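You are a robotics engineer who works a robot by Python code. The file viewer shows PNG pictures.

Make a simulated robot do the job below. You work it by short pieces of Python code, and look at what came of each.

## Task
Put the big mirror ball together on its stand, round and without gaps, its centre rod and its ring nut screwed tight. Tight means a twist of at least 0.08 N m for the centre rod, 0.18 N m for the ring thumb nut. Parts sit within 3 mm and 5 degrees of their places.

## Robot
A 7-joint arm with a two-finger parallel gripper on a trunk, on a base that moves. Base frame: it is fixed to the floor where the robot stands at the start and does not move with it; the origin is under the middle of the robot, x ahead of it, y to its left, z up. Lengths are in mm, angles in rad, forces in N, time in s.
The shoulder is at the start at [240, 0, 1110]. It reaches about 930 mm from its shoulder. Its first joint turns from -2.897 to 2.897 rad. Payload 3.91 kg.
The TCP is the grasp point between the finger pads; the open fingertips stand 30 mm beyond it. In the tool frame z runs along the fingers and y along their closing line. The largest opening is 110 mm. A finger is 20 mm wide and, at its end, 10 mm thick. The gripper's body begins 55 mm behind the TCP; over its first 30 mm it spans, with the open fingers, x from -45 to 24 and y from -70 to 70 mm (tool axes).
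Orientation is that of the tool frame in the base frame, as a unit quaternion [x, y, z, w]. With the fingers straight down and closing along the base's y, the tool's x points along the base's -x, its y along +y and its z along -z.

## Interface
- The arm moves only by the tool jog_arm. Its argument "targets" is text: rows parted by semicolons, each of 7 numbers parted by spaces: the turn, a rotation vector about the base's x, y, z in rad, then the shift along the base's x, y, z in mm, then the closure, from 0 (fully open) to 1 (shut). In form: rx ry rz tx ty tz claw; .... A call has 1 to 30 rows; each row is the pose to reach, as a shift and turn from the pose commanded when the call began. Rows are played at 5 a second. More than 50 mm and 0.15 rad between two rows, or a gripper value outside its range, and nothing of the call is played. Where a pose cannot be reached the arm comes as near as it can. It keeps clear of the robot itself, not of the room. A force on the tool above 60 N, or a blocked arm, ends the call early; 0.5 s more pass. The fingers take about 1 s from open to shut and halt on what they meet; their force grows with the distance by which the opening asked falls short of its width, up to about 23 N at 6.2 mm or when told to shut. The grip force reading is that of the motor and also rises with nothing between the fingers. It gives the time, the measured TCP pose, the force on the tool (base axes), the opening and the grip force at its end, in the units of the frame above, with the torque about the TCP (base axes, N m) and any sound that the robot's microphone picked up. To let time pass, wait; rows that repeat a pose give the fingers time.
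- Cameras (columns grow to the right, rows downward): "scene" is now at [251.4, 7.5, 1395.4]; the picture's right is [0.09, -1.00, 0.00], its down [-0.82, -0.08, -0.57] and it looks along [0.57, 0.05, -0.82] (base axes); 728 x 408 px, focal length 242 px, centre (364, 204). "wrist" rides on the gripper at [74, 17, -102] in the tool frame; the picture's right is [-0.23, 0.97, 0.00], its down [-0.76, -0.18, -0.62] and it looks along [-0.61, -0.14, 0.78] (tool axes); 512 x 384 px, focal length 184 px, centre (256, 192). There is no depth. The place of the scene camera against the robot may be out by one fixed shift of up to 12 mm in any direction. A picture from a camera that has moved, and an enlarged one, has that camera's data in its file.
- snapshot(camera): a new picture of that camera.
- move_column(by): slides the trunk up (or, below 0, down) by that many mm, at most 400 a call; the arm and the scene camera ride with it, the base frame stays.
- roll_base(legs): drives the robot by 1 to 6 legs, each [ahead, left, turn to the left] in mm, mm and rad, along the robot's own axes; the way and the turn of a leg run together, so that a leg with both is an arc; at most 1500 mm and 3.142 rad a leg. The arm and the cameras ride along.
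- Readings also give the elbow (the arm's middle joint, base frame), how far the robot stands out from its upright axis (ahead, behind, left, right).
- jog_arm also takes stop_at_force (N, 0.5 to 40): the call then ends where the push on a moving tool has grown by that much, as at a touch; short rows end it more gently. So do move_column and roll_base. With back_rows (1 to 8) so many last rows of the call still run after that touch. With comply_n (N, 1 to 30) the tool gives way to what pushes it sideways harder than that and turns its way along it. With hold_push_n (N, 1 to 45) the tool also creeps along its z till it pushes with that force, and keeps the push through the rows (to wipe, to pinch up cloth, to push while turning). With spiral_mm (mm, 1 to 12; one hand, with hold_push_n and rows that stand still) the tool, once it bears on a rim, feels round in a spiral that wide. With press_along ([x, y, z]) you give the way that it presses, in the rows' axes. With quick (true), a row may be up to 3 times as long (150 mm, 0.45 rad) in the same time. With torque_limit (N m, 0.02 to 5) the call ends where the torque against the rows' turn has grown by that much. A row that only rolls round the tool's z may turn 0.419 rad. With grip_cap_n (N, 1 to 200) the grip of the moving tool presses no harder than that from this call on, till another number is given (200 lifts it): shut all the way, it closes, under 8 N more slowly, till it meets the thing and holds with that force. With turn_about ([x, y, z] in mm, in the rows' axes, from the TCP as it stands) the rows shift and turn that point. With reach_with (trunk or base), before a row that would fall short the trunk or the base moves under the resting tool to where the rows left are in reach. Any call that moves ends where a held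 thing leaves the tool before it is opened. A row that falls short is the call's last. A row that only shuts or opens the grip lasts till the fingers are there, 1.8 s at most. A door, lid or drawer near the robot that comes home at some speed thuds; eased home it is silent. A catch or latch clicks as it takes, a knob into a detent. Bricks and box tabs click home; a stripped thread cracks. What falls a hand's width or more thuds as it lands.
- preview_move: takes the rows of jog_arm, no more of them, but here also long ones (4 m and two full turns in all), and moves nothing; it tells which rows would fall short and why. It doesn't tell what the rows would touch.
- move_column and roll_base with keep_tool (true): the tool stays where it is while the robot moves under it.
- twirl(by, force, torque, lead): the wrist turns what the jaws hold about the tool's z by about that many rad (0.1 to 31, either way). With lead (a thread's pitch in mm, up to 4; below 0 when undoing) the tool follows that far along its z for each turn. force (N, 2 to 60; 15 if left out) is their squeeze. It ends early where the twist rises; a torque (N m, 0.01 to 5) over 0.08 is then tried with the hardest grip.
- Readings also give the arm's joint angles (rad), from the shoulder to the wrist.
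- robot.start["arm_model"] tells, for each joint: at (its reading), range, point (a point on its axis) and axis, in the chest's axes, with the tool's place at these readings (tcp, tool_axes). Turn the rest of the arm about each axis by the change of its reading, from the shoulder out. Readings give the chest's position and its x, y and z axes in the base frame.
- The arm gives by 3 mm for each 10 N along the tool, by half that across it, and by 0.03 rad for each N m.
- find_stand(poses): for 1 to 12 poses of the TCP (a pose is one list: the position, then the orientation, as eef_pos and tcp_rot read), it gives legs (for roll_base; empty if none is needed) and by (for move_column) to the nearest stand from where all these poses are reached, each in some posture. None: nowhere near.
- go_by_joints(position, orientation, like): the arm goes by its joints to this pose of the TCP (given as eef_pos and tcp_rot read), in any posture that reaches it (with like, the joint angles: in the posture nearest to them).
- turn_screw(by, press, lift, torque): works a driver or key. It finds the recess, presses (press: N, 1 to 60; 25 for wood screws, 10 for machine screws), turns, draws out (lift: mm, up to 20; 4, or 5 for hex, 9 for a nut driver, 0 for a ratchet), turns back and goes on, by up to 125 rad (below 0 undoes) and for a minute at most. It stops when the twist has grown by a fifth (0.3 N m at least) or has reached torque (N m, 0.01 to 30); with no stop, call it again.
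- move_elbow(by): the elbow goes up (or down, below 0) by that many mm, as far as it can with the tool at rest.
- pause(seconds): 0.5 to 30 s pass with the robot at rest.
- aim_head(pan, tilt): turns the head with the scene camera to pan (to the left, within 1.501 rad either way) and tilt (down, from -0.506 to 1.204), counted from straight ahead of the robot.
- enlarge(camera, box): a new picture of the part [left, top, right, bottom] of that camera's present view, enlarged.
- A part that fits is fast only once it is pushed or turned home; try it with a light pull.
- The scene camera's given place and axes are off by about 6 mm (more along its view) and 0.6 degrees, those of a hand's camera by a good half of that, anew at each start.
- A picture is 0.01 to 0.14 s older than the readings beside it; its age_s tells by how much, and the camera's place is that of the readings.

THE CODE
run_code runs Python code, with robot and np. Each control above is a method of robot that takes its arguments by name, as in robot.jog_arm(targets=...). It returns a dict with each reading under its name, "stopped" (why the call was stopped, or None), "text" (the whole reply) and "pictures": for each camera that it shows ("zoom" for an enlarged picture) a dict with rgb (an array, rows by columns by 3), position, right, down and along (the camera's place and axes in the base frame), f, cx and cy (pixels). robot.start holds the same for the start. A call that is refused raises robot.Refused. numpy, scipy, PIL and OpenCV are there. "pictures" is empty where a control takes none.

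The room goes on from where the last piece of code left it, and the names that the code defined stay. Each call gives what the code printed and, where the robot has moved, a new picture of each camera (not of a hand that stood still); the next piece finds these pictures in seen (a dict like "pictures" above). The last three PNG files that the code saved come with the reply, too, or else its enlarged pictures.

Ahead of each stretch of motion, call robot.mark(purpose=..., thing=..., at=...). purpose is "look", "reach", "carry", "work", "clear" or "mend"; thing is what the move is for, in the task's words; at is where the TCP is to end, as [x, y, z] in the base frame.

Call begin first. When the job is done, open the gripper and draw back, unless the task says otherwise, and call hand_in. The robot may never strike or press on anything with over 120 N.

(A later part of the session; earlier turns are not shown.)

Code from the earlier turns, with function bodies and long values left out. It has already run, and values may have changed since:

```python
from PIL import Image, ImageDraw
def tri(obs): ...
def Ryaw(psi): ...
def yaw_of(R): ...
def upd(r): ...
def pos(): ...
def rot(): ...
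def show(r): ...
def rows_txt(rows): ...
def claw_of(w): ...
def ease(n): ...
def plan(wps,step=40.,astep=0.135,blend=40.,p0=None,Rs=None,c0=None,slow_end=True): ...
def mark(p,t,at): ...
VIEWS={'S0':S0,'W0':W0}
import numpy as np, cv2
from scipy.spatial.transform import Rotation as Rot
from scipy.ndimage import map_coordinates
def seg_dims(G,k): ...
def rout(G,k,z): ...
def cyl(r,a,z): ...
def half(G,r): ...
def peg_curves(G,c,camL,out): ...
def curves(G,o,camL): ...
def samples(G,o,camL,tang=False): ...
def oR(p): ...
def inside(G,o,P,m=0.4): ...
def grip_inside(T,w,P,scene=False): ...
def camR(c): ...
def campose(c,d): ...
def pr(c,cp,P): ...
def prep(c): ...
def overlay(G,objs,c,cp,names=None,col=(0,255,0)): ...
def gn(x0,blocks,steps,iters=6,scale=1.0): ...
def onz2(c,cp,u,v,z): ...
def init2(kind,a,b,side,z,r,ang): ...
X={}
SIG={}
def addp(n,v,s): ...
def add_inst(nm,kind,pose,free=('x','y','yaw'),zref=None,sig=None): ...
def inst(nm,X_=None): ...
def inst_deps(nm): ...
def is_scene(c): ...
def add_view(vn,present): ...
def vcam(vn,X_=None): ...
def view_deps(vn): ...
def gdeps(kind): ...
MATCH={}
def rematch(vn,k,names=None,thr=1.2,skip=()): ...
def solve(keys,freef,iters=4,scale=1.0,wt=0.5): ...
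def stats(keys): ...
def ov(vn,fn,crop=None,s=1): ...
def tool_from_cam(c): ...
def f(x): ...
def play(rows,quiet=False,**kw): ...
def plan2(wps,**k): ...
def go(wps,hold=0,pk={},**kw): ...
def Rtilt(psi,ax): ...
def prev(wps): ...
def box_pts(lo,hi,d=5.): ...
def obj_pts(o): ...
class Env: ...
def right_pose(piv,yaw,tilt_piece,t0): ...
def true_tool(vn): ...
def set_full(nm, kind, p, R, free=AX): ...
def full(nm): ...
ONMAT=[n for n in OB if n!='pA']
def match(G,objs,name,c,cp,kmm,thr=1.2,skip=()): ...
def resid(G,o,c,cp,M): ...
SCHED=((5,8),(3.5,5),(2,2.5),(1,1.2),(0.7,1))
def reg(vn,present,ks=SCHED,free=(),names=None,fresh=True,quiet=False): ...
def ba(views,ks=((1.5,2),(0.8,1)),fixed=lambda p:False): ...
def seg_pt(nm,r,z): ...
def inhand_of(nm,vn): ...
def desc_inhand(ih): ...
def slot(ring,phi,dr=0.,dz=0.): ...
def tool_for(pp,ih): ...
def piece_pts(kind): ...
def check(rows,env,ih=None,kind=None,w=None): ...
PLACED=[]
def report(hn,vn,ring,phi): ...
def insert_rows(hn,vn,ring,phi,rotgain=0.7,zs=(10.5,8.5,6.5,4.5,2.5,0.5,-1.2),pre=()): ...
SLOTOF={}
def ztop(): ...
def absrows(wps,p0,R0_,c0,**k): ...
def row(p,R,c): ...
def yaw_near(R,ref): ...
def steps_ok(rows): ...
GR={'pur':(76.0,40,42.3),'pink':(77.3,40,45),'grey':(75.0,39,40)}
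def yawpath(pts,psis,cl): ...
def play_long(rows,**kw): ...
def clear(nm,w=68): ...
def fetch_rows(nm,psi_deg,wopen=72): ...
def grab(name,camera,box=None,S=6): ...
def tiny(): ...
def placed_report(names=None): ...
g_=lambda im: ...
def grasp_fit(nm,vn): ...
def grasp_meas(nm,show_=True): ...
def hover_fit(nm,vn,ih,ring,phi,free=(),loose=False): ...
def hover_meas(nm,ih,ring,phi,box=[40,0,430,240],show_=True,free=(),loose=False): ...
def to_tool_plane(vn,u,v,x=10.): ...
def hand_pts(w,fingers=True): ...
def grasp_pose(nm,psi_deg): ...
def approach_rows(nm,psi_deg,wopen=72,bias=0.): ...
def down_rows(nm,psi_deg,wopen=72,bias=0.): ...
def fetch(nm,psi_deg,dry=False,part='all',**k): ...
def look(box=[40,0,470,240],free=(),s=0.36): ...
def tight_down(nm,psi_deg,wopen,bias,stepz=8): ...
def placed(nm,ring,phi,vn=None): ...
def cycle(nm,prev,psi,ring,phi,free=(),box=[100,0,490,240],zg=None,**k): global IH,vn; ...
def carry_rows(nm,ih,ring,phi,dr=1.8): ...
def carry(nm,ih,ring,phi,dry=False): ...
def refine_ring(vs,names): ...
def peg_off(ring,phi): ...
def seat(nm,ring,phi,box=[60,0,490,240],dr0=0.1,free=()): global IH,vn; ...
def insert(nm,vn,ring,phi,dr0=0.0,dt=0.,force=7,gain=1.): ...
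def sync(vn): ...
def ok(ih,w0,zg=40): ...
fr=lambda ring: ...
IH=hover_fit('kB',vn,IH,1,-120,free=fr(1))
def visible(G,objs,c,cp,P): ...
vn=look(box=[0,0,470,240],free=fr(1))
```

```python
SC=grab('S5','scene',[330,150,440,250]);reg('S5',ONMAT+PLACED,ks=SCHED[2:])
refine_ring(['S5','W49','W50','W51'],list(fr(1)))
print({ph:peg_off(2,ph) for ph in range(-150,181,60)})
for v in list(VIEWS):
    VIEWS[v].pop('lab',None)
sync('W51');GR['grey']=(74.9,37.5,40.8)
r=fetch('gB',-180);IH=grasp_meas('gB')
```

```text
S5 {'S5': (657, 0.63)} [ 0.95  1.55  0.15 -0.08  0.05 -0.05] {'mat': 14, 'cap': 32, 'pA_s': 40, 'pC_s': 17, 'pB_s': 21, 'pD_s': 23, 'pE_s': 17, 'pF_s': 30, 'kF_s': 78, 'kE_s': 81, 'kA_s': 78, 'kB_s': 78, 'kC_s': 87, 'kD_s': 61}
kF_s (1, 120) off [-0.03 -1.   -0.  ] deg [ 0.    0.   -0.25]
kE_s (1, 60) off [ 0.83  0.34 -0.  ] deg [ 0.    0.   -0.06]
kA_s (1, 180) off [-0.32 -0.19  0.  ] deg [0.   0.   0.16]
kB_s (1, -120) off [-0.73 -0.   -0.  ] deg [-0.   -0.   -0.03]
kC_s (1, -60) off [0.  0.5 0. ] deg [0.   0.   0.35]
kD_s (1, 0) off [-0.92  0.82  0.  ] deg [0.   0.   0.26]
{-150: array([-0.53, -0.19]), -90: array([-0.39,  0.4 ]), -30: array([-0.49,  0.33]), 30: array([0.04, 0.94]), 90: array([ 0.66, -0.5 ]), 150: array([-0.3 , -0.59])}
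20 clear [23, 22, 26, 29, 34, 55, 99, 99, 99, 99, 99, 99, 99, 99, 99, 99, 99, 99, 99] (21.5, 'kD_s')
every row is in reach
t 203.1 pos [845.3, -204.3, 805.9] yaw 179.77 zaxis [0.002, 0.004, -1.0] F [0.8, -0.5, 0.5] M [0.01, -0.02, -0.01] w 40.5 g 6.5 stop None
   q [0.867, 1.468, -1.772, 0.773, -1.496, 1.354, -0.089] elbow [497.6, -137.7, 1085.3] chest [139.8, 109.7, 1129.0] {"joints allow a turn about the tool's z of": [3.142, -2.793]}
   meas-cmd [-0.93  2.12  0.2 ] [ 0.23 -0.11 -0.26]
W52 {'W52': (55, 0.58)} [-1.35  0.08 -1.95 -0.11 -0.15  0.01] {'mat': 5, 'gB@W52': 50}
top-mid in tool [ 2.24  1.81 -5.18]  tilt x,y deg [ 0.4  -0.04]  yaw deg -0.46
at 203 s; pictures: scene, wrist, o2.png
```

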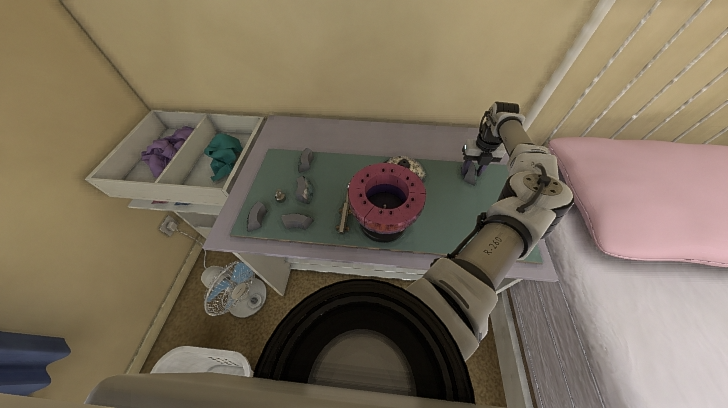

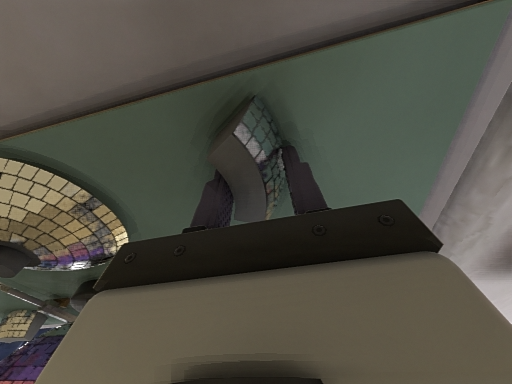

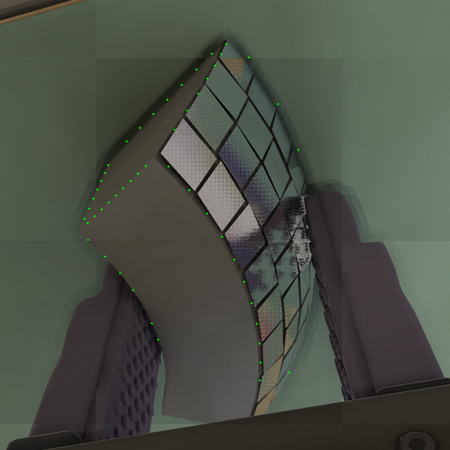

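```python
def ovc(vn,crop,gain=2.2,s=1.2,fn='a.png',names=None):
    c=VIEWS[vn];c2=dict(c);c2['rgb']=np.clip((c['rgb'].astype(float)-25)*gain,0,255).astype(np.uint8)
    im=overlay(X,{n:inst(n) for n in c['present']},c2,vcam(vn),names=names,col=(255,0,0))[crop[1]:crop[3],crop[0]:crop[2]]
    Image.fromarray(cv2.resize(im,None,fx=s,fy=s,interpolation=cv2.INTER_CUBIC)).save(fn)
ovc('W52',(400,300,1000,1120))
```

```text
at 203 s; pictures: a.png
```

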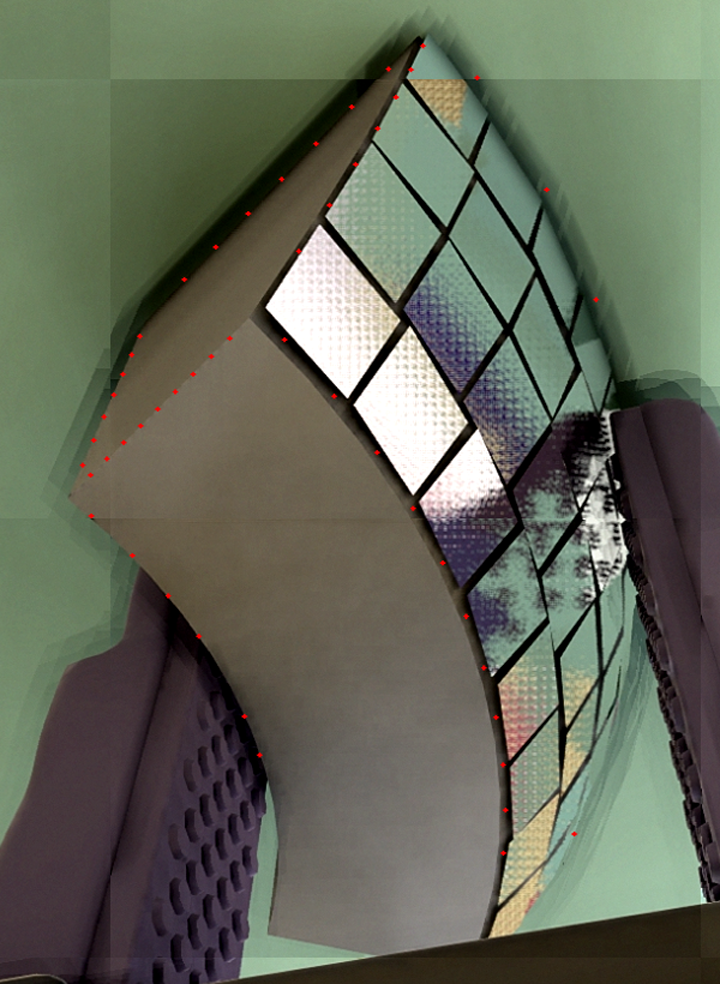

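```python
def grip_inside(T,w,P,scene=False):
    L=(P-T[0])@T[1]; x,y,z=L[...,0],np.abs(L[...,1]),L[...,2]
    m=3 if scene else 1.0
    f=(np.abs(x)<10+m)&(y>w/2+0.8-m)&(y<w/2+m+np.where(z>5,11,16))&(z<31+m)&(z>-60)
    b=(x>-48)&(x<23.5+m)&(y<73)&(z<-55+m)&(z>-130)
    if scene:
        b|=(np.linalg.norm(L-np.array([84,17,-115]),axis=-1)<48)|((np.hypot(x,y)<75)&(z<-90)&(z>-330))
    return f|b
match0=match
def match(G,objs,name,c,cp,kmm,thr=1.2,skip=()):
    o=objs[name]
    if o['kind']!='grey' or is_scene(c): return match0(G,objs,name,c,cp,kmm,thr,skip)
    M=match0(G,objs,name,c,cp,kmm,0.8,tuple(skip)+('bo',))
    if M is None: return M
    p=o['pose'];R=oR(p);L=samples(G,o,M['camL'])[M['idx']];im=prep(c);keep=np.ones(len(L),bool)
    u,z=pr(c,cp,L@R.T+p[:3]);uin,_=pr(c,cp,(L*[0.97,0.97,1])@R.T+p[:3])
    for i in np.where(np.isin(M['N'],['to','vo']))[0]:
        if M['N'][i]=='vo' and np.sign(L[i,1])*(M['camL']@np.array([-0.5,np.sign(L[i,1])*0.866,0]))*np.sign(L[i,1])<=0: keep[i]=False;continue
        n=M['n'][i]*(1 if M['n'][i]@(u[i]-uin[i])>0 else -1);t=np.array([-n[1],n[0]]);k=float(np.clip(max(kmm,1.2)*c['f']/z[i],3,40))
        if abs(n@(u[i]-uin[i]))<3: keep[i]=False;continue
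        k0=min(k,abs(n@(u[i]-uin[i]))*3)
        s=np.arange(-k0-1,k+1,0.5);Q=u[i]+s[:,None,None]*n+np.array([-2,0,2.])[None,:,None]*t-0.5
        V=sum(map_coordinates(im[...,j],[Q[...,1],Q[...,0]],order=1,mode='nearest').mean(1) for j in range(3))/3
        g=V[:-2]-V[2:];j=np.where((g[1:-1]>2.0)&(g[1:-1]>=g[:-2])&(g[1:-1]>=g[2:]))[0]
        if len(j)==0: keep[i]=False;continue
        M['m'][i]=u[i]+n*s[j[0]+2]
    for k_ in('idx','m','n','N','sig'): M[k_]=M[k_][keep]
    return M
X['grey_rt']=78.2-X['tile'];X['grey_rb']=96.5-X['tile2']
IH=grasp_fit('gB','W52')
for it in range(2):
    rematch('W52',1.0);sd=solve([q for q in MATCH if q[0]=='W52'],lambda p:p.startswith('gB@W52') or p in('grey_rt','grey_rb'),wt=1)
print(X['grey_rt'],X['grey_rb'],desc_inhand(inhand_of('gB@W52','W52')),stats([('W52','gB@W52')]))
ovc('W52',(400,300,1000,1120),s=0.9)
```

```text
W52 {'W52': (64, 0.6)} [-1.07  0.09 -1.99 -0.11 -0.03  0.01] {'mat': 5, 'gB@W52': 59}
top-mid in tool [ 2.31  1.85 -5.08]  tilt x,y deg [ 0.24 -0.04]  yaw deg -0.30
78.69034510921614 96.38852298442228 top-mid in tool [ 1.55  1.19 -3.57]  tilt x,y deg [ 0.25 -0.05]  yaw deg -0.02 {'W52': (61, 0.27)}
at 203 s; pictures: a.png
```

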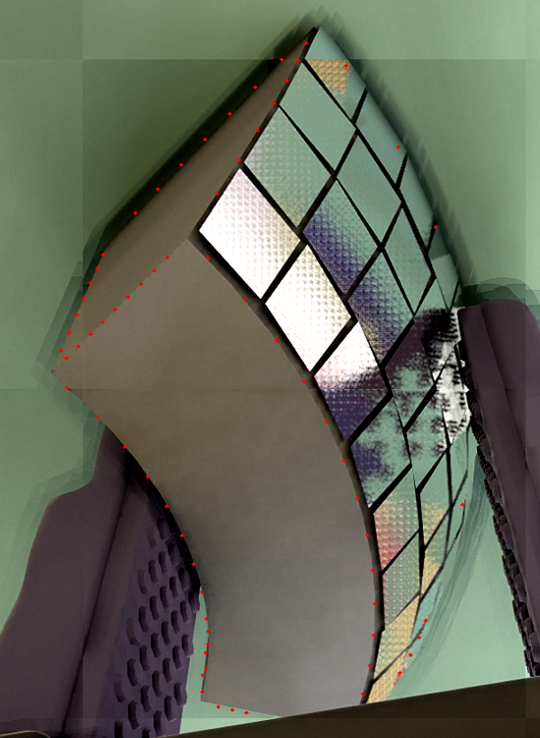

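```python
hn='gB@W52'
def per_edge(vn,hn):
    M=MATCH[vn,hn];r_=resid(X,inst(hn),VIEWS[vn],vcam(vn),M)*M['sig'];print({k:np.round(r_[M['N']==k],1).tolist() for k in dict.fromkeys(M['N'].tolist())})
for a in('rx','ry'): SIG[hn+'.'+a]=0.05
SIG[hn+'.z']=3
for k,sc in[(2,4),(1.5,3),(1,2),(1,1),(0.6,1)]:
    rematch('W52',k,[hn]);sd=solve([('W52',hn)],lambda p:p.startswith(hn) or p in('grey_rt','grey_rb'),wt=1,scale=sc)
    print(round(X['grey_rt'],2),round(X['grey_rb'],2),desc_inhand(inhand_of(hn,'W52')),stats([('W52',hn)]))
per_edge('W52',hn);print({k:round(float(v),3) for k,v in sd.items()})
```

```text
78.87 96.43 top-mid in tool [ 1.34  0.94 -3.11]  tilt x,y deg [ 0.51 -0.22]  yaw deg 0.07 {'W52': (61, 0.47)}
79.0 97.04 top-mid in tool [ 1.07  0.77 -2.52]  tilt x,y deg [ 0.45 -0.18]  yaw deg 0.17 {'W52': (61, 0.33)}
79.05 97.34 top-mid in tool [ 0.93  0.68 -2.23]  tilt x,y deg [ 0.53 -0.07]  yaw deg 0.22 {'W52': (60, 0.38)}
79.06 96.98 top-mid in tool [ 0.94  0.68 -2.29]  tilt x,y deg [ 0.46 -0.26]  yaw deg 0.24 {'W52': (61, 0.31)}
79.06 97.24 top-mid in tool [ 0.9   0.66 -2.18]  tilt x,y deg [ 0.51 -0.16]  yaw deg 0.25 {'W52': (61, 0.31)}
{'ti': [0.6, 1.6, 0.2, -1.3, 1.4, -0.5, -0.8, -0.7, -0.5, -0.4, -0.2, 0.5], 'to': [-0.0, -0.3, -0.6, -0.3, -0.0, 0.3, 0.1, -0.1, -0.3, -9.4, 0.4, 0.7, 1.1], 'te': [-0.2, -0.0, 0.2, 0.3, 0.7, 0.1, 0.1, -0.1, -0.1, -0.3, -0.3, -0.4], 'vi': [-0.5, 0.8, 1.1, -2.2, -2.1, -1.8, -1.4, -1.4, -1.1, -0.7], 'be': [-0.5, -0.2, -0.4, -0.9, -0.8, -1.3, 0.3], 'vo': [-1.0, 1.3, -0.4, 0.3, 0.1, 0.3, 0.6]}
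{'gB@W52.x': 0.617, 'gB@W52.y': 0.492, 'gB@W52.z': 0.291, 'gB@W52.yaw': 0.003, 'gB@W52.rx': 0.009, 'gB@W52.ry': 0.005, 'grey_rb': 1.165, 'grey_rt': 0.118}
at 203 s; pictures: none, as the robot has not moved
```

```python
X['grey_rb']=97.1
IH=grasp_fit('gB','W52');print(stats([('W52',hn)]))
assert abs((IH[0]+IH[1].apply([76,0,40]))[1]-0.66)<0.4
r=carry('gB',IH,2,-30);vn,IH=hover_meas('gB',IH,2,-30,box=[20,0,450,240])
```

```text
W52 {'W52': (61, 0.32)} [-0.99 -0.01  0.05  0.09 -0.05  0.  ] {'mat': 5, 'gB@W52': 56}
top-mid in tool [ 0.92  0.67 -2.25]  tilt x,y deg [ 0.3  -0.26]  yaw deg 0.21
{'W52': (56, 0.39)}
18 psi -120 clear [99, 99, 99, 99, 99, 99, 99, 99, 99, 47, 40, 26, 18, 15, 13, 11, 8, 6]
every row is in reach
t 207.1 pos [697.5, 47.9, 973.4] yaw -120.16 zaxis [-0.0077, 0.0094, -0.9999] F [0.0, -0.4, -0.4] M [-0.04, 0.01, 0.03] w 40.1 g 5.8 stop None
   q [1.121, 1.738, -1.56, 1.939, -1.398, 1.518, -0.227] elbow [422.9, -196.4, 1191.6] chest [140.6, 111.1, 1130.4] {"joints allow a turn about the tool's z of": [3.316, -2.793]}
   meas-cmd [ 1.62  0.75 -0.66] [0.15 0.37 0.02]
W53 {'W53': (480, 0.43)} [-0.07 -0.27  1.61  0.02 -0.09 -0.15] {'mat': 6, 'cap': 66, 'pA_s': 6, 'pB_s': 25, 'pD_s': 29, 'pE_s': 19, 'pF_s': 8, 'kF_s': 86, 'kE_s': 79, 'kA_s': 85, 'kB_s': 21, 'kC_s': 5, 'kD_s': 41, 'gD': 4}
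moved in hand [0.18 0.17 0.19] {'W53': (56, 0.35)}
top-mid in tool [ 1.09  0.86 -2.43]  tilt x,y deg [ 0.17 -0.17]  yaw deg 0.28
offset at the holes (radial,tangential,up) [ 2.8   0.11 12.19] turn deg [ 0.2   0.39 -0.02]
true-cmd [ 0.83 -0.71 -1.05] [ 0.21  0.23 -0.09]
at 207 s; pictures: scene, wrist, o1.png
```

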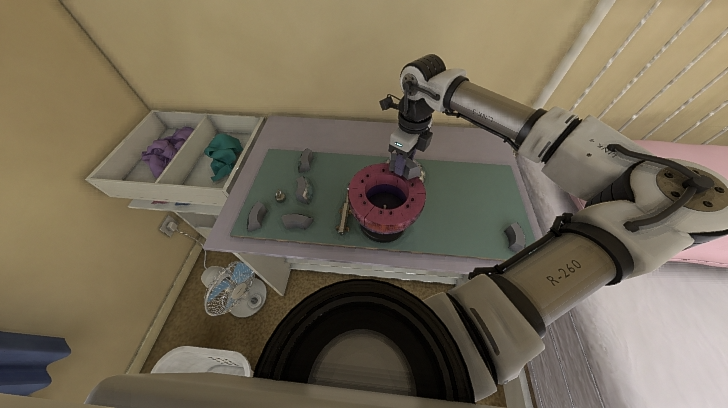

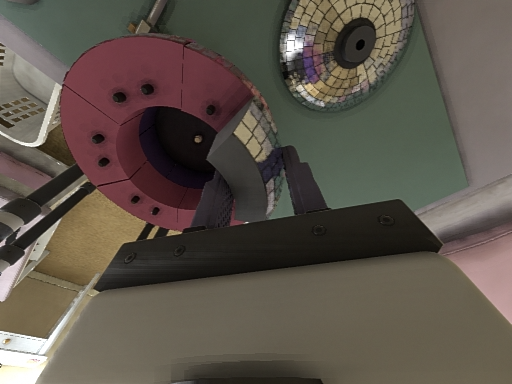

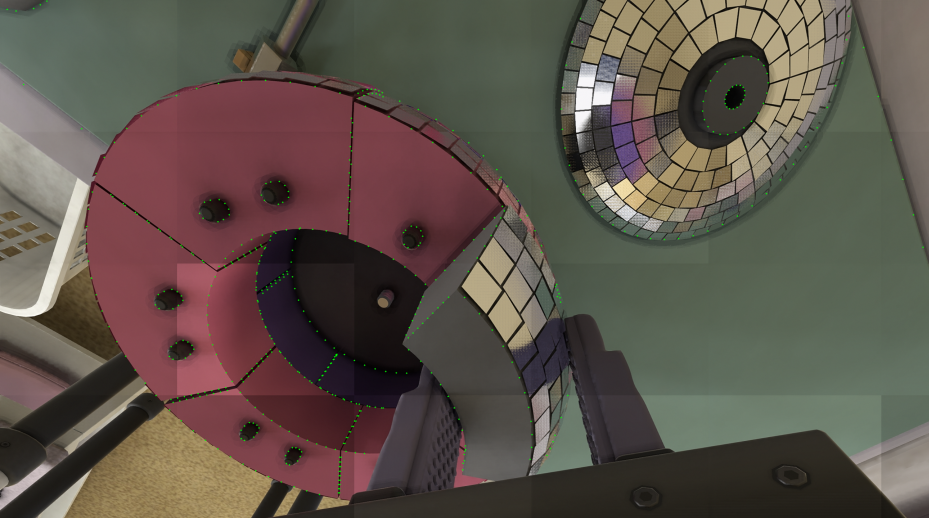

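```python
def ztop():
    top=max(v[0] for v in SLOTOF.values())
    return inst('stand')['pose'][2]+40*(top+1)+(8 if top<2 else 0)
B_=[20,0,450,240]
seat('gB',2,-30,box=B_,dr0=0.3)
cycle('gA','gB',-180,2,-90,box=B_,free=fr(2))
```

```text
stop: none F [0.2, -0.6, 1.8] w 40.1 t 209.3 []
W54 {'W54': (469, 0.44)} [-0.56  0.47 -0.59  0.04 -0.17 -0.09] {'mat': 5, 'cap': 67, 'pA_s': 4, 'pB_s': 25, 'pD_s': 29, 'pE_s': 17, 'pF_s': 7, 'kF_s': 86, 'kE_s': 79, 'kA_s': 81, 'kB_s': 19, 'kC_s': 7, 'kD_s': 43}
moved in hand [ 0.01 -0.    0.11] {'W54': (52, 0.2)}
top-mid in tool [ 1.09  0.87 -2.55]  tilt x,y deg [ 0.18 -0.14]  yaw deg 0.20
offset at the holes (radial,tangential,up) [-0.5   0.15 -0.21] turn deg [ 0.09 -0.39 -0.12]
true-cmd [ 0.13 -0.48  0.47] [ 0.08 -0.18 -0.14]
18 clear [19, 24, 45, 59, 99, 99, 99, 99, 99, 99, 99, 99, 99, 99, 99, 99, 99] (19.4, 'gB_s')
every row is in reach
t 216.8 pos [604.3, -300.7, 805.9] yaw -179.89 zaxis [-0.0, 0.004, -1.0] F [0.8, 0.0, 0.4] M [-0.01, -0.04, -0.01] w 41.0 g 6.3 stop None
   q [1.618, 1.524, -1.829, 1.559, -1.613, 1.312, -0.047] elbow [258.6, -248.8, 1106.0] chest [139.0, 110.3, 1129.6] {"joints allow a turn about the tool's z of": [2.967, -2.793]}
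   meas-cmd [1.56 0.4  0.2 ] [ 0.23 -0.    0.14]
W55 {'W55': (58, 0.23)} [-1.03  0.62  0.27  0.15  0.02 -0.05] {'mat': 13, 'gA@W55': 45}
top-mid in tool [ 0.06  0.48 -3.46]  tilt x,y deg [-0.03 -0.39]  yaw deg -0.27
18 psi -180 clear [99, 99, 99, 99, 99, 99, 99, 99, 99, 49, 22, 13, 8, 4, 2, 1, 1, 1]
every row is in reach
t 220.9 pos [631.0, 10.0, 970.7] yaw -179.54 zaxis [-0.0021, 0.016, -0.9999] F [-0.8, -0.2, 0.4] M [0.0, -0.01, -0.02] w 40.6 g 5.9 stop None
   q [1.346, 1.803, -1.569, 2.145, -1.361, 1.438, 0.778] elbow [355.2, -221.0, 1211.8] chest [139.9, 110.5, 1130.8] {"joints allow a turn about the tool's z of": [2.269, -3.665]}
   meas-cmd [ 1.49  0.85 -2.16] [0.53 0.09 0.16]
W56 {'W56': (444, 0.55)} [ 0.02  0.72 -1.12 -0.16 -0.03 -0.06] {'gC': 48, 'gD': 32, 'gE': 12, 'mat': 14, 'cap': 6, 'pC_s': 5, 'pD_s': 21, 'pE_s': 28, 'kF_s': 88, 'kE_s': 77, 'kA_s': 23, 'kC_s': 24, 'kD_s': 22, 'gB_s': 44}
moved in hand [0.33 0.27 0.34] {'W56': (50, 0.33)}
top-mid in tool [ 0.33  0.81 -3.81]  tilt x,y deg [-0.06 -0.35]  yaw deg -0.26
offset at the holes (radial,tangential,up) [ 1.37  0.72 11.49] turn deg [0.01 0.37 0.27]
true-cmd [ 0.47  0.52 -1.9 ] [0.34 0.01 0.26]
at 221 s; pictures: scene, wrist, o1.png
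```

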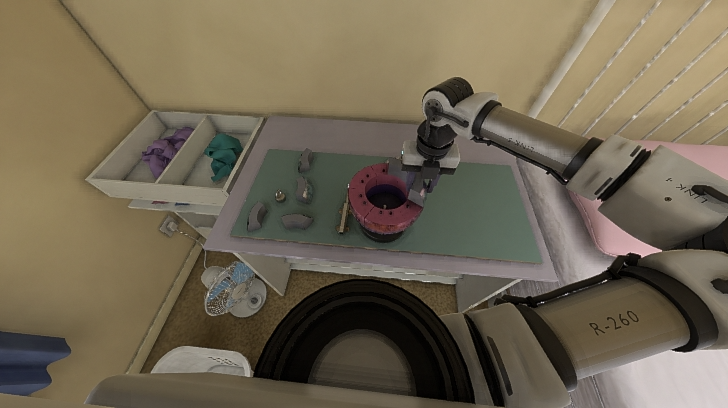

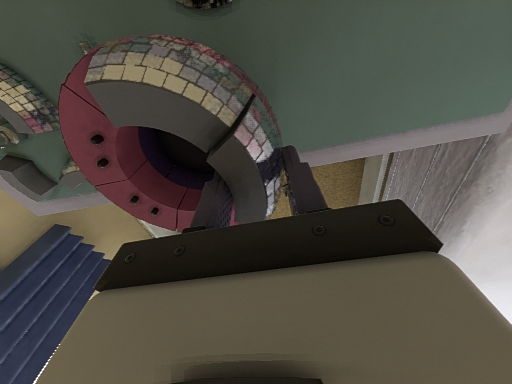

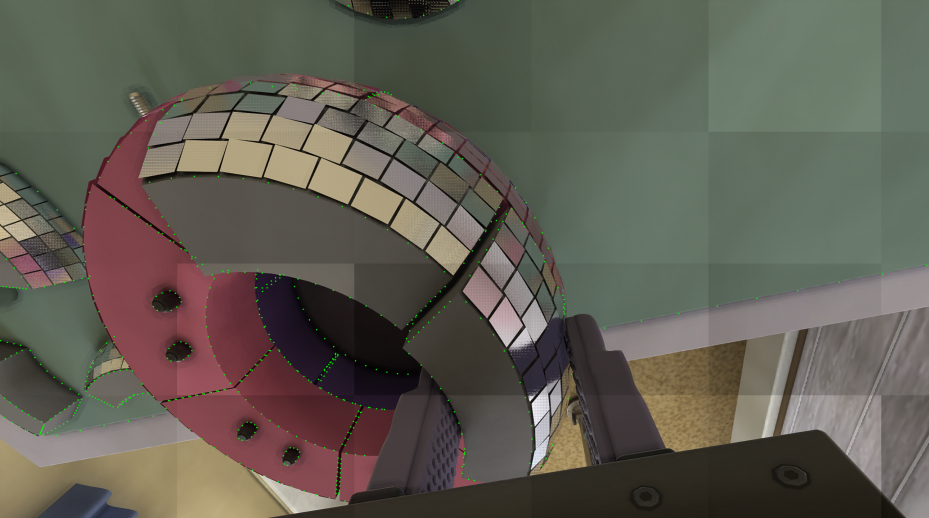

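```python
seat('gA',2,-90,box=B_,dr0=0.3,free=fr(2))
cycle('gE','gA',-168,2,-150,box=B_,free=fr(2),wopen=66)
```

```text
stop: none F [0.9, -1.4, 5.0] w 40.6 t 222.9 []
W57 {'W57': (400, 0.53)} [ 0.73  0.45 -1.05 -0.07 -0.18 -0.01] {'gC': 40, 'gD': 28, 'mat': 13, 'pC_s': 4, 'pD_s': 21, 'pE_s': 26, 'kF_s': 84, 'kE_s': 73, 'kA_s': 21, 'kC_s': 21, 'kD_s': 19, 'gB_s': 44, 'cap': 6}
moved in hand [0.02 0.02 0.05] {'W57': (40, 0.26)}
top-mid in tool [ 0.35  0.83 -3.86]  tilt x,y deg [-0.07 -0.35]  yaw deg -0.39
offset at the holes (radial,tangential,up) [0.7  0.04 0.19] turn deg [ 0.13 -0.27 -0.34]
true-cmd [0.08 0.04 0.07] [ 0.06 -0.11  0.04]
18 clear [18, 18, 24, 35, 58, 51, 53, 99, 99, 37, 22, 17, 15, 14, 14, 18, 20] (14.3, 'nut')
every row is in reach
t 230.2 pos [715.4, 346.4, 806.7] yaw -168.07 zaxis [-0.0046, 0.0055, -1.0] F [-0.2, -0.1, 0.0] M [-0.01, 0.0, 0.0] w 40.7 g 5.6 stop None
   q [0.333, 1.593, -1.894, 1.635, -1.56, 1.244, 1.089] elbow [591.3, 25.0, 1121.2] chest [139.3, 109.8, 1128.8] {"joints allow a turn about the tool's z of": [1.92, -4.014]}
   meas-cmd [-0.22  1.64  1.  ] [0.32 0.26 0.12]
W58 {'W58': (69, 0.38)} [ 0.33 -0.7  -0.06 -0.08 -0.19  0.08] {'gC': 10, 'gE@W58': 59}
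top-mid in tool [-0.23  0.63 -2.18]  tilt x,y deg [-0.03 -0.25]  yaw deg -0.44
21 psi -240 clear [23, 28, 47, 99, 99, 99, 99, 99, 99, 57, 57, 30, 29, 16, 13, 9, 5, 3, 1, 1, 1]
every row is in reach
t 234.7 pos [562.9, 47.7, 974.4] yaw 120.51 zaxis [0.0022, 0.0079, -1.0] F [-0.9, 0.1, -0.1] M [-0.02, 0.03, -0.02] w 40.3 g 6.3 stop None
   q [1.415, 1.855, -1.515, 2.381, -1.33, 1.396, 1.991] elbow [328.7, -226.5, 1233.7] chest [139.4, 109.8, 1128.8] {"joints allow a turn about the tool's z of": [1.047, -5.061]}
   meas-cmd [0.06 0.06 0.27] [0.31 0.07 0.04]
W59 {'W59': (444, 0.61)} [-1.13  0.9   0.95 -0.09 -0.01 -0.04] {'gF': 77, 'mat': 14, 'cap': 14, 'pA_s': 11, 'pC_s': 7, 'pE_s': 27, 'pF_s': 13, 'kF_s': 22, 'kE_s': 85, 'kB_s': 7, 'kC_s': 18, 'kD_s': 43, 'gB_s': 62, 'gA_s': 44}
moved in hand [0.33 0.06 0.1 ] {'W59': (48, 0.48)}
top-mid in tool [-0.18  0.96 -2.28]  tilt x,y deg [-0.07 -0.25]  yaw deg -0.38
offset at the holes (radial,tangential,up) [ 2.44  0.15 13.9 ] turn deg [-0.11 -0.04  0.13]
true-cmd [-0.16 -0.3   0.81] [0.11 0.11 0.07]
at 235 s; pictures: scene, wrist, o1.png
```

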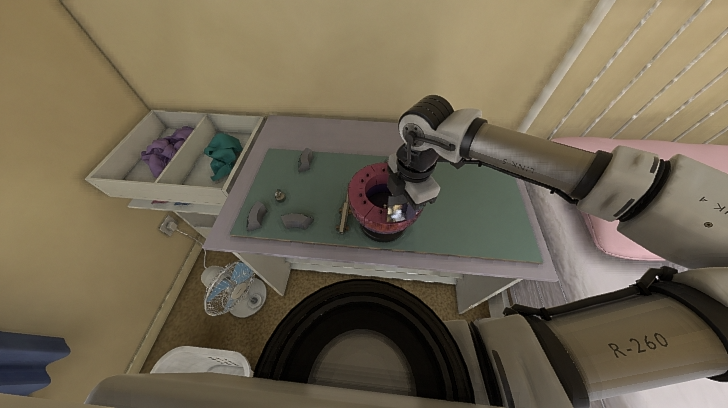

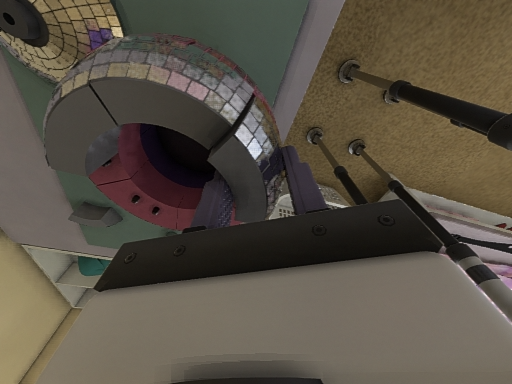

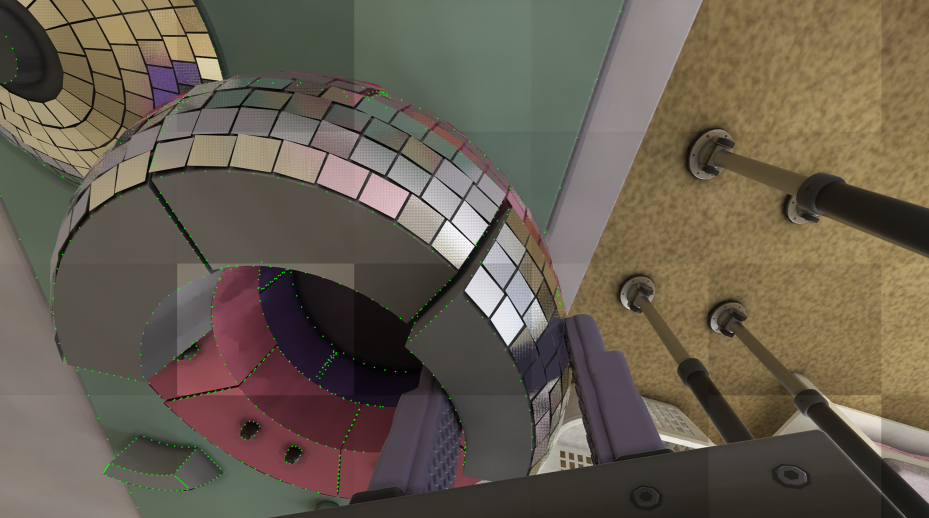

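```python
seat('gE',2,-150,box=B_,dr0=0.3,free=fr(2))
cycle('gC','gE',-180,2,150,box=[80,0,512,240],free=fr(2))
```

```text
stop: none F [0.2, -0.5, 4.9] w 40.3 t 237.0 []
W60 {'W60': (420, 0.65)} [ 0.18  0.84  0.45 -0.15 -0.08 -0.07] {'gF': 75, 'mat': 10, 'cap': 6, 'pA_s': 9, 'pC_s': 7, 'pE_s': 26, 'pF_s': 16, 'kF_s': 19, 'kE_s': 80, 'kB_s': 10, 'kC_s': 15, 'kD_s': 43, 'gB_s': 60, 'gA_s': 44}
moved in hand [ 0.03  0.25 -0.33] {'W60': (38, 0.37)}
top-mid in tool [ 0.07  0.99 -1.95]  tilt x,y deg [-0.09 -0.21]  yaw deg 0.02
offset at the holes (radial,tangential,up) [-0.46 -0.43 -0.01] turn deg [0.59 0.18 0.51]
true-cmd [-0.34  0.6   2.91] [-0.3  -0.3   0.18]
19 clear [23, 20, 41, 99, 99, 99, 99, 99, 99, 99, 59, 49, 45, 41, 38, 42, 44, 46] (20.0, 'gE_s')
every row is in reach
t 245.0 pos [600.6, 475.4, 803.8] yaw -180.00 zaxis [-0.01, 0.004, -0.9999] F [-0.2, 0.3, -0.4] M [-0.02, 0.02, -0.01] w 41.2 g 6.6 stop None
   q [0.045, 1.56, -1.862, 1.7, -1.609, 1.278, 1.66] elbow [600.4, 126.9, 1113.2] chest [139.2, 109.6, 1127.0] {"joints allow a turn about the tool's z of": [1.396, -4.538]}
   meas-cmd [-1.68  1.18 -1.9 ] [ 0.23  0.57 -0.12]
W61 {'W61': (66, 0.43)} [-1.08 -0.77 -1.97 -0.1   0.18  0.01] {'gD': 7, 'mat': 11, 'gC@W61': 48}
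top-mid in tool [ 0.7  -0.98 -4.17]  tilt x,y deg [-0.94 -0.16]  yaw deg -0.07
20 psi -120 clear [38, 38, 44, 99, 99, 99, 99, 99, 99, 99, 99, 47, 15, 12, 8, 4, 2, 1, 0, 1]
every row is in reach
t 249.3 pos [563.8, 124.3, 969.9] yaw -120.25 zaxis [-0.0186, -0.0199, -0.9996] F [0.2, -1.0, -0.1] M [0.03, 0.03, -0.01] w 40.9 g 6.4 stop None
   q [1.145, 1.639, -1.445, 2.384, -1.421, 1.632, 0.206] elbow [421.7, -199.6, 1156.4] chest [139.3, 109.9, 1127.7] {"joints allow a turn about the tool's z of": [2.793, -3.142]}
   meas-cmd [ 1.22  0.13 -2.25] [-0.41  0.45 -0.21]
W62 {'W62': (400, 0.73)} [ 0.63 -0.95  0.39  0.05 -0.08  0.2 ] {'mat': 10, 'pA_s': 34, 'pC_s': 22, 'pB_s': 11, 'pF_s': 10, 'kF_s': 40, 'kE_s': 62, 'kB_s': 24, 'kC_s': 36, 'kD_s': 51, 'gB_s': 66, 'gA_s': 27, 'gE_s': 7}
moved in hand [ 0.03  0.32 -0.46] {'W62': (46, 0.31)}
top-mid in tool [ 0.39 -1.01 -3.71]  tilt x,y deg [-0.8  -0.11]  yaw deg 0.02
offset at the holes (radial,tangential,up) [-0.24  0.68 11.12] turn deg [ 0.62 -0.21 -0.1 ]
true-cmd [ 1.94 -1.06 -1.39] [-0.34  0.38 -0.  ]
at 249 s; pictures: scene, wrist, o1.png
```

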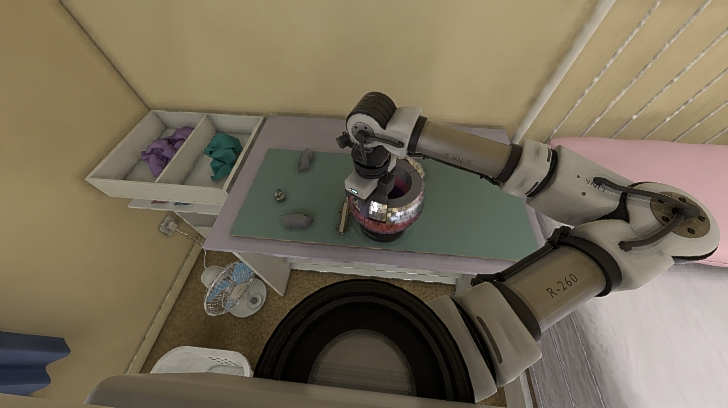

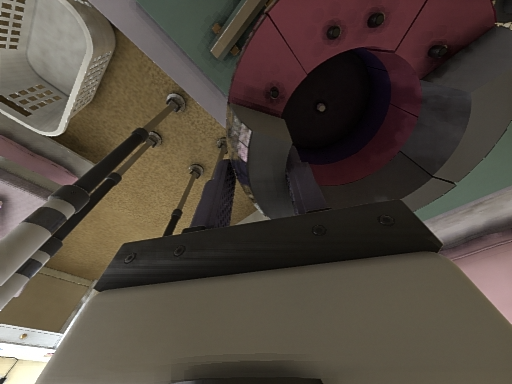

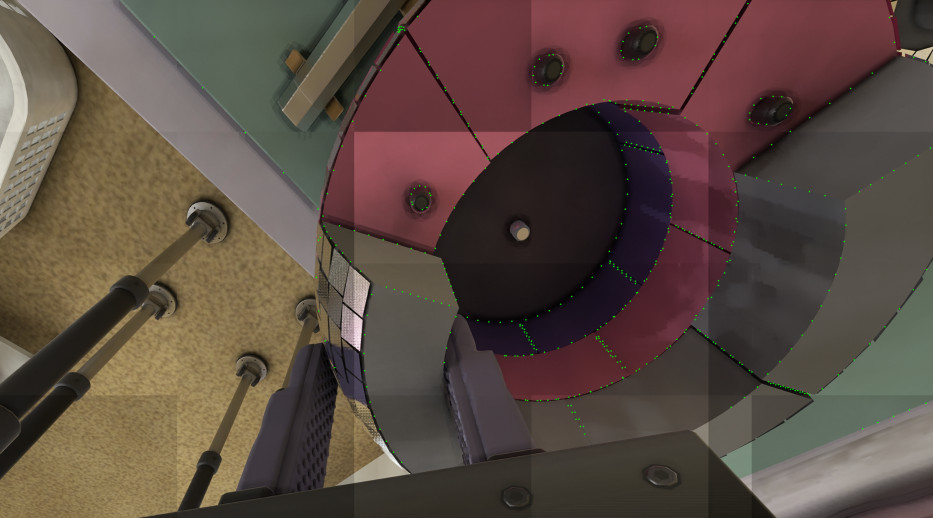

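```python
B2=[80,0,512,240]
IH=hover_fit('gC',vn,IH,2,150,free=fr(2)+fr(1))
seat('gC',2,150,box=B2,dr0=0.3,free=fr(2))
cycle('gF','gC',-180,2,90,box=B2,free=fr(2))
```

```text
W62 {'W62': (404, 0.38)} [ 0.22 -1.1   0.55  0.07 -0.15  0.28] {'mat': 10, 'pA_s': 34, 'pC_s': 28, 'pB_s': 9, 'pF_s': 10, 'kF_s': 39, 'kE_s': 62, 'kB_s': 24, 'kC_s': 35, 'kD_s': 52, 'gB_s': 66, 'gA_s': 28, 'gE_s': 7}
moved in hand [-0.01 -0.02  0.03] {'W62': (47, 0.23)}
top-mid in tool [ 0.41 -1.   -3.74]  tilt x,y deg [-0.72 -0.1 ]  yaw deg 0.00
offset at the holes (radial,tangential,up) [-0.17  0.95 11.23] turn deg [ 0.65 -0.17 -0.  ]
true-cmd [ 1.72 -1.24 -1.32] [-0.31  0.31  0.07]
stop: none F [0.8, 0.2, 5.5] w 40.8 t 251.3 []
W63 {'W63': (365, 0.38)} [-1.08 -0.21 -0.25  0.16 -0.03  0.22] {'mat': 8, 'pA_s': 34, 'pC_s': 28, 'pB_s': 7, 'pF_s': 10, 'kF_s': 40, 'kE_s': 62, 'kB_s': 22, 'kC_s': 34, 'kD_s': 50, 'gB_s': 48, 'gA_s': 18, 'gE_s': 4}
moved in hand [ 0.07  0.08 -0.03] {'W63': (51, 0.23)}
top-mid in tool [ 0.33 -1.07 -3.71]  tilt x,y deg [-0.69 -0.12]  yaw deg 0.09
offset at the holes (radial,tangential,up) [ 1.09 -0.32 -0.44] turn deg [-0.03 -0.15 -0.11]
true-cmd [ 1.02 -0.88  0.09] [-0.18  0.42  0.05]
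18 clear [23, 38, 58, 99, 99, 99, 99, 99, 99, 99, 99, 99, 99, 99, 99, 99, 99] (22.8, 'gC_s')
every row is in reach
t 259.1 pos [845.6, 379.9, 806.8] yaw 179.88 zaxis [-0.008, -0.002, -1.0] F [0.4, -0.9, 0.7] M [-0.01, -0.03, 0.02] w 40.1 g 6.5 stop None
   q [0.045, 1.463, -1.751, 0.93, -1.548, 1.368, 0.894] elbow [600.6, 131.3, 1083.3] chest [140.4, 109.8, 1130.4] {"joints allow a turn about the tool's z of": [2.094, -3.84]}
   meas-cmd [-0.37  0.05  1.1 ] [-0.11  0.46 -0.21]
W64 {'W64': (52, 0.2)} [-0.97 -0.69 -0.4  -0.11 -0.11 -0.02] {'mat': 6, 'gF@W64': 46}
top-mid in tool [ 0.59 -1.13 -2.11]  tilt x,y deg [-0.19  0.26]  yaw deg -0.10
19 psi -180 clear [99, 99, 99, 99, 99, 99, 99, 99, 99, 99, 48, 16, 13, 9, 5, 3, 1, 1, 1]
every row is in reach
t 263.3 pos [630.2, 166.0, 976.2] yaw 179.88 zaxis [-0.004, -0.004, -1.0] F [0.1, 1.1, -0.8] M [-0.05, 0.0, -0.04] w 40.3 g 6.4 stop None
   q [0.96, 1.728, -1.51, 2.173, -1.405, 1.536, 1.216] elbow [472.5, -159.6, 1187.9] chest [140.6, 109.8, 1130.4] {"joints allow a turn about the tool's z of": [1.92, -4.189]}
   meas-cmd [1.31 2.88 1.99] [ 0.03  0.04 -0.05]
W65 {'W65': (501, 0.58)} [ 0.22 -0.13 -0.18 -0.21 -0.07  0.1 ] {'gD': 65, 'mat': 12, 'pA_s': 14, 'pC_s': 34, 'pB_s': 36, 'pD_s': 16, 'kE_s': 40, 'kA_s': 24, 'kB_s': 37, 'kC_s': 28, 'kD_s': 36, 'gB_s': 54, 'gA_s': 60, 'gE_s': 37, 'gC_s': 8}
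moved in hand [ 0.1  -0.14  0.04] {'W65': (51, 0.3)}
top-mid in tool [ 0.73 -1.23 -2.15]  tilt x,y deg [-0.3   0.12]  yaw deg 0.02
offset at the holes (radial,tangential,up) [ 2.59 -1.55 13.29] turn deg [-0.21  0.25 -0.02]
true-cmd [1.27 0.86 0.22] [-0.11 -0.1   0.1 ]
at 263 s; pictures: scene, wrist, o1.png
```

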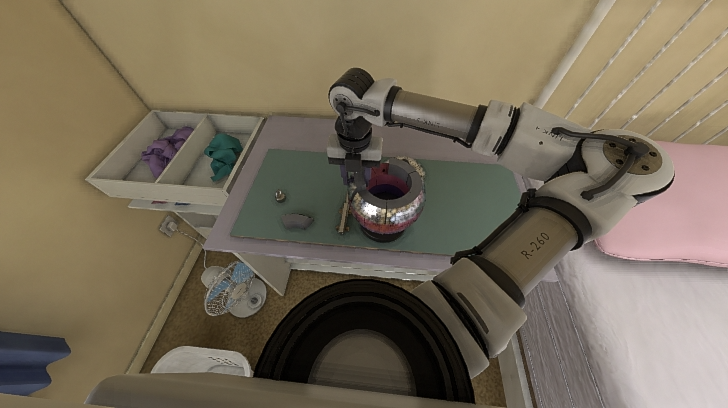

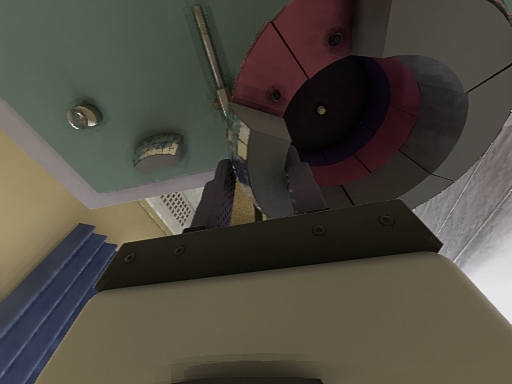

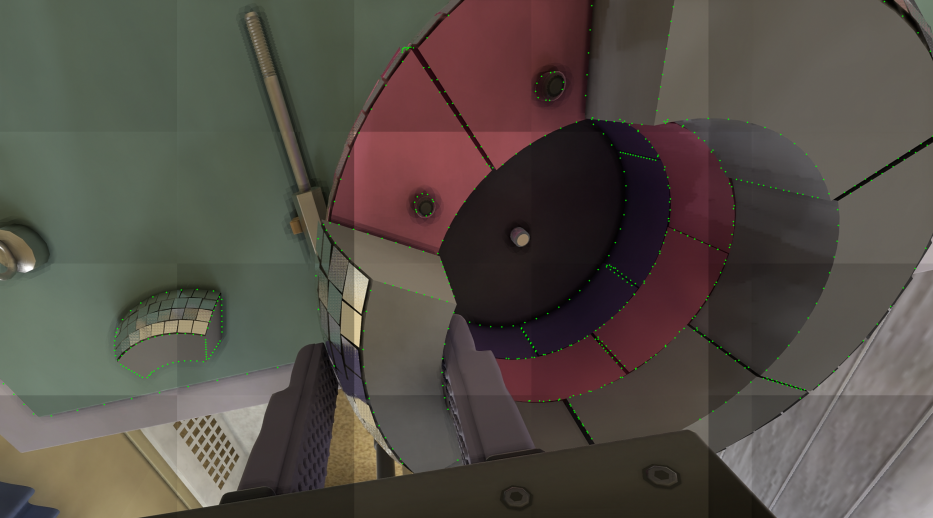

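```python
seat('gF',2,90,box=B2,dr0=0.3,free=fr(2))
cycle('gD','gF',-87,2,30,box=B_,free=fr(2))
```

```text
stop: none F [-0.2, -0.8, 5.9] w 40.3 t 265.5 []
W66 {'W66': (480, 0.95)} [ 0.2   0.19 -1.32 -0.08  0.09 -0.01] {'gD': 59, 'mat': 11, 'pA_s': 16, 'pC_s': 34, 'pB_s': 36, 'pD_s': 15, 'kE_s': 40, 'kA_s': 24, 'kB_s': 37, 'kC_s': 34, 'kD_s': 43, 'gB_s': 43, 'gA_s': 50, 'gE_s': 29, 'gC_s': 9}
moved in hand [0.05 0.15 0.04] {'W66': (53, 0.28)}
top-mid in tool [ 0.57 -1.28 -2.19]  tilt x,y deg [-0.38 -0.  ]  yaw deg 0.00
offset at the holes (radial,tangential,up) [ 0.58  1.75 -0.72] turn deg [ 0.28  0.16 -0.08]
true-cmd [-0.36  0.73  1.24] [-0.15  0.26 -0.  ]
21 clear [18, 18, 20, 21, 24, 33, 45, 58, 99, 99, 99, 99, 58, 50, 48, 47, 46, 48, 50, 51] (17.8, 'gF_s')
every row is in reach
t 273.9 pos [603.2, 344.5, 806.1] yaw -86.84 zaxis [-0.0014, -0.0015, -1.0] F [-0.4, 0.2, 0.5] M [0.0, -0.02, 0.03] w 40.1 g 6.7 stop None
   q [0.436, 1.456, -1.822, 1.998, -1.782, 1.395, -0.028] elbow [579.3, -6.5, 1083.4] chest [139.3, 110.3, 1131.9] {"joints allow a turn about the tool's z of": [3.316, -2.967]}
   meas-cmd [ 0.58 -0.27  0.4 ] [-0.08  0.08 -0.13]
W67 {'W67': (62, 0.3)} [ 0.52 -0.05  0.54  0.14  0.04 -0.  ] {'gD@W67': 58, 'mat': 4}
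top-mid in tool [ 2.22  0.89 -1.64]  tilt x,y deg [ 0.11 -0.03]  yaw deg 0.72
18 psi -61 clear [53, 55, 99, 99, 99, 99, 99, 44, 26, 32, 16, 12, 8, 4, 2, 1, 0, 1]
every row is in reach
t 277.9 pos [696.9, 122.1, 974.3] yaw -61.08 zaxis [-0.0014, 0.0055, -1.0] F [0.7, 0.2, -0.9] M [-0.02, -0.01, -0.01] w 40.3 g 6.3 stop None
   q [0.956, 1.614, -1.456, 1.958, -1.482, 1.656, -1.066] elbow [477.6, -162.4, 1144.6] chest [140.6, 111.0, 1124.7] {"joints allow a turn about the tool's z of": [4.014, -1.92]}
   meas-cmd [-0.3  -0.92 -0.37] [ 0.23  0.   -0.4 ]
W68 {'W68': (408, 0.51)} [-0.25 -1.19  1.    0.19  0.22 -0.22] {'mat': 7, 'cap': 24, 'pC_s': 28, 'pB_s': 30, 'pD_s': 12, 'kF_s': 15, 'kE_s': 22, 'kA_s': 26, 'kB_s': 34, 'kC_s': 12, 'gA_s': 27, 'gE_s': 66, 'gC_s': 61, 'gF_s': 44}
moved in hand [0.12 0.23 0.33] {'W68': (46, 0.3)}
top-mid in tool [ 2.46  1.01 -1.97]  tilt x,y deg [-0.05  0.08]  yaw deg 0.66
offset at the holes (radial,tangential,up) [ 1.03 -0.96 13.86] turn deg [ 0.71  0.08 -0.63]
true-cmd [ 0.13 -1.95  0.49] [ 0.49  0.25 -0.57]
at 278 s; pictures: scene, wrist, o1.png
```

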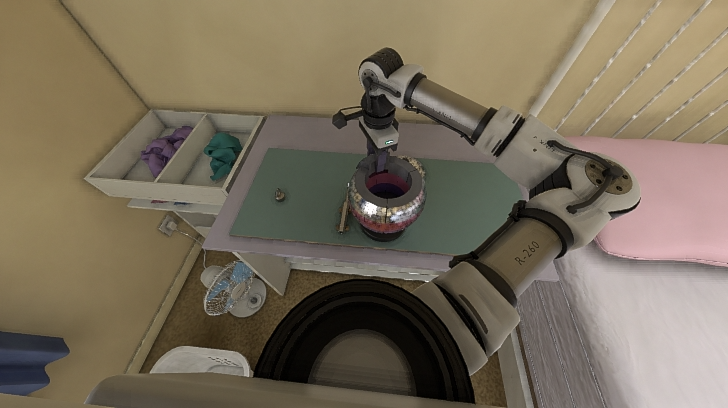

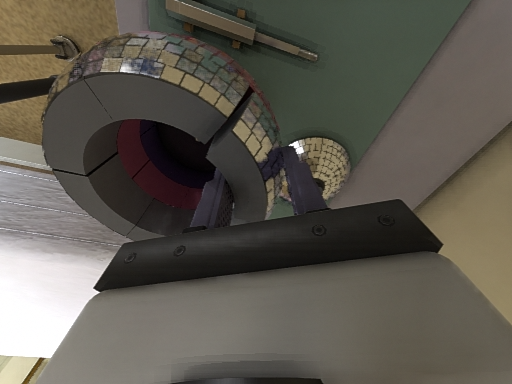

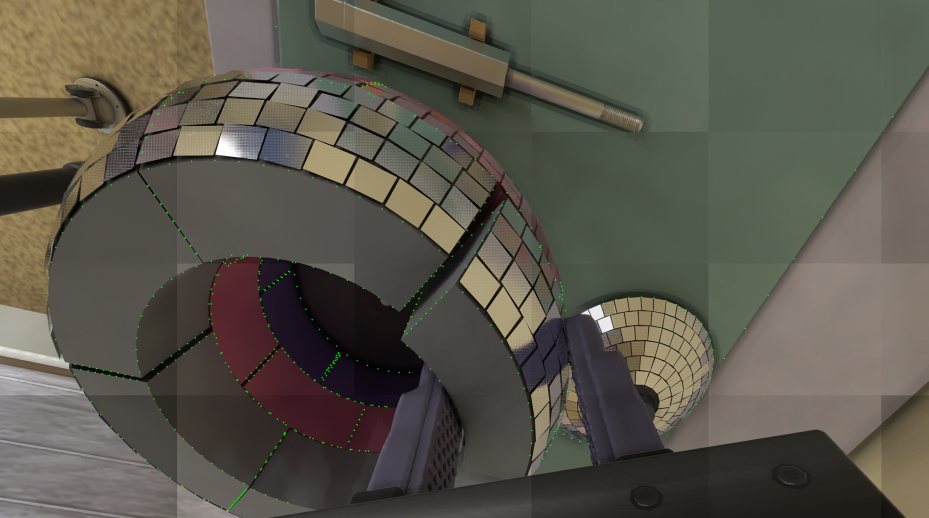

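```python
IH=hover_fit('gD',vn,IH,2,30,free=fr(2)+fr(1));placed_report(fr(2))
seat('gD',2,30,box=B_,dr0=0.3,free=fr(2));clear('gD')
vn=look(box=[0,0,470,240],free=fr(2));placed_report(fr(2))
```

```text
W68 {'W68': (415, 0.45)} [-0.31 -1.09  1.01  0.17  0.21 -0.23] {'mat': 7, 'cap': 24, 'pC_s': 28, 'pB_s': 30, 'pD_s': 12, 'kF_s': 14, 'kE_s': 20, 'kA_s': 28, 'kB_s': 34, 'kC_s': 12, 'gA_s': 27, 'gE_s': 66, 'gC_s': 61, 'gF_s': 44, 'pE_s': 4, 'pF_s': 4}
moved in hand [-0.01 -0.03 -0.02] {'W68': (47, 0.2)}
top-mid in tool [ 2.43  1.   -1.94]  tilt x,y deg [-0.13  0.14]  yaw deg 0.60
offset at the holes (radial,tangential,up) [ 0.97 -0.86 13.88] turn deg [ 0.77  0.15 -0.69]
true-cmd [ 0.08 -1.88  0.52] [ 0.47  0.25 -0.58]
gB_s (2, -30) off [-0.34  0.65  0.  ] deg [0. 0. 0.]
gA_s (2, -90) off [ 0.14 -0.31  0.  ] deg [-0.   -0.   -0.12]
gE_s (2, -150) off [-0.92  0.39  0.  ] deg [-0.   -0.    0.51]
gC_s (2, 150) off [ 0.66 -0.51 -0.  ] deg [ 0.    0.   -0.33]
gF_s (2, 90) off [0.38 0.87 0.  ] deg [0.   0.   0.02]
stop: none F [-0.3, -0.6, 4.9] w 40.3 t 280.1 []
W69 {'W69': (372, 0.52)} [ 1.51 -0.59  1.32  0.23  0.16 -0.18] {'mat': 8, 'cap': 23, 'pC_s': 26, 'pB_s': 25, 'pD_s': 8, 'pE_s': 5, 'pF_s': 4, 'kF_s': 12, 'kE_s': 20, 'kA_s': 25, 'kB_s': 34, 'kC_s': 11, 'kD_s': 6, 'gA_s': 12, 'gE_s': 51, 'gC_s': 58, 'gF_s': 44}
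moved in hand [ 0.02 -0.32 -0.35] {'W69': (41, 0.25)}
top-mid in tool [ 2.11  1.02 -1.59]  tilt x,y deg [-0.14  0.13]  yaw deg 0.78
offset at the holes (radial,tangential,up) [ 0.63  0.24 -0.54] turn deg [-0.1  -0.25  0.23]
true-cmd [ 0.34 -1.44  2.17] [ 0.49 -0.01 -0.53]
W70 {'W70': (575, 0.61)} [ 1.17 -0.98 -1.38  0.13  0.04 -0.09] {'mat': 9, 'cap': 37, 'pA_s': 17, 'pC_s': 30, 'pB_s': 35, 'pD_s': 14, 'kF_s': 18, 'kE_s': 24, 'kA_s': 30, 'kB_s': 26, 'kC_s': 16, 'kD_s': 18, 'gB_s': 47, 'gA_s': 28, 'gE_s': 65, 'gC_s': 63, 'gF_s': 44, 'gD_s': 54}
true-cmd [-0.18 -0.83 -2.38] [0.02 0.07 0.02]
gB_s (2, -30) off [-0.47  1.55  0.  ] deg [0.   0.   0.55]
gA_s (2, -90) off [ 0.16 -0.35  0.  ] deg [-0.  -0.  -0.1]
gE_s (2, -150) off [-0.66  0.52  0.  ] deg [-0.   -0.    0.56]
gC_s (2, 150) off [ 0.73 -0.18 -0.  ] deg [ 0.   0.  -0.2]
gF_s (2, 90) off [-0.08  0.81  0.  ] deg [0.   0.   0.06]
gD_s (2, 30) off [0.23 0.43 0.  ] deg [0.   0.   0.26]
at 282 s; pictures: scene, wrist, o1.png
```

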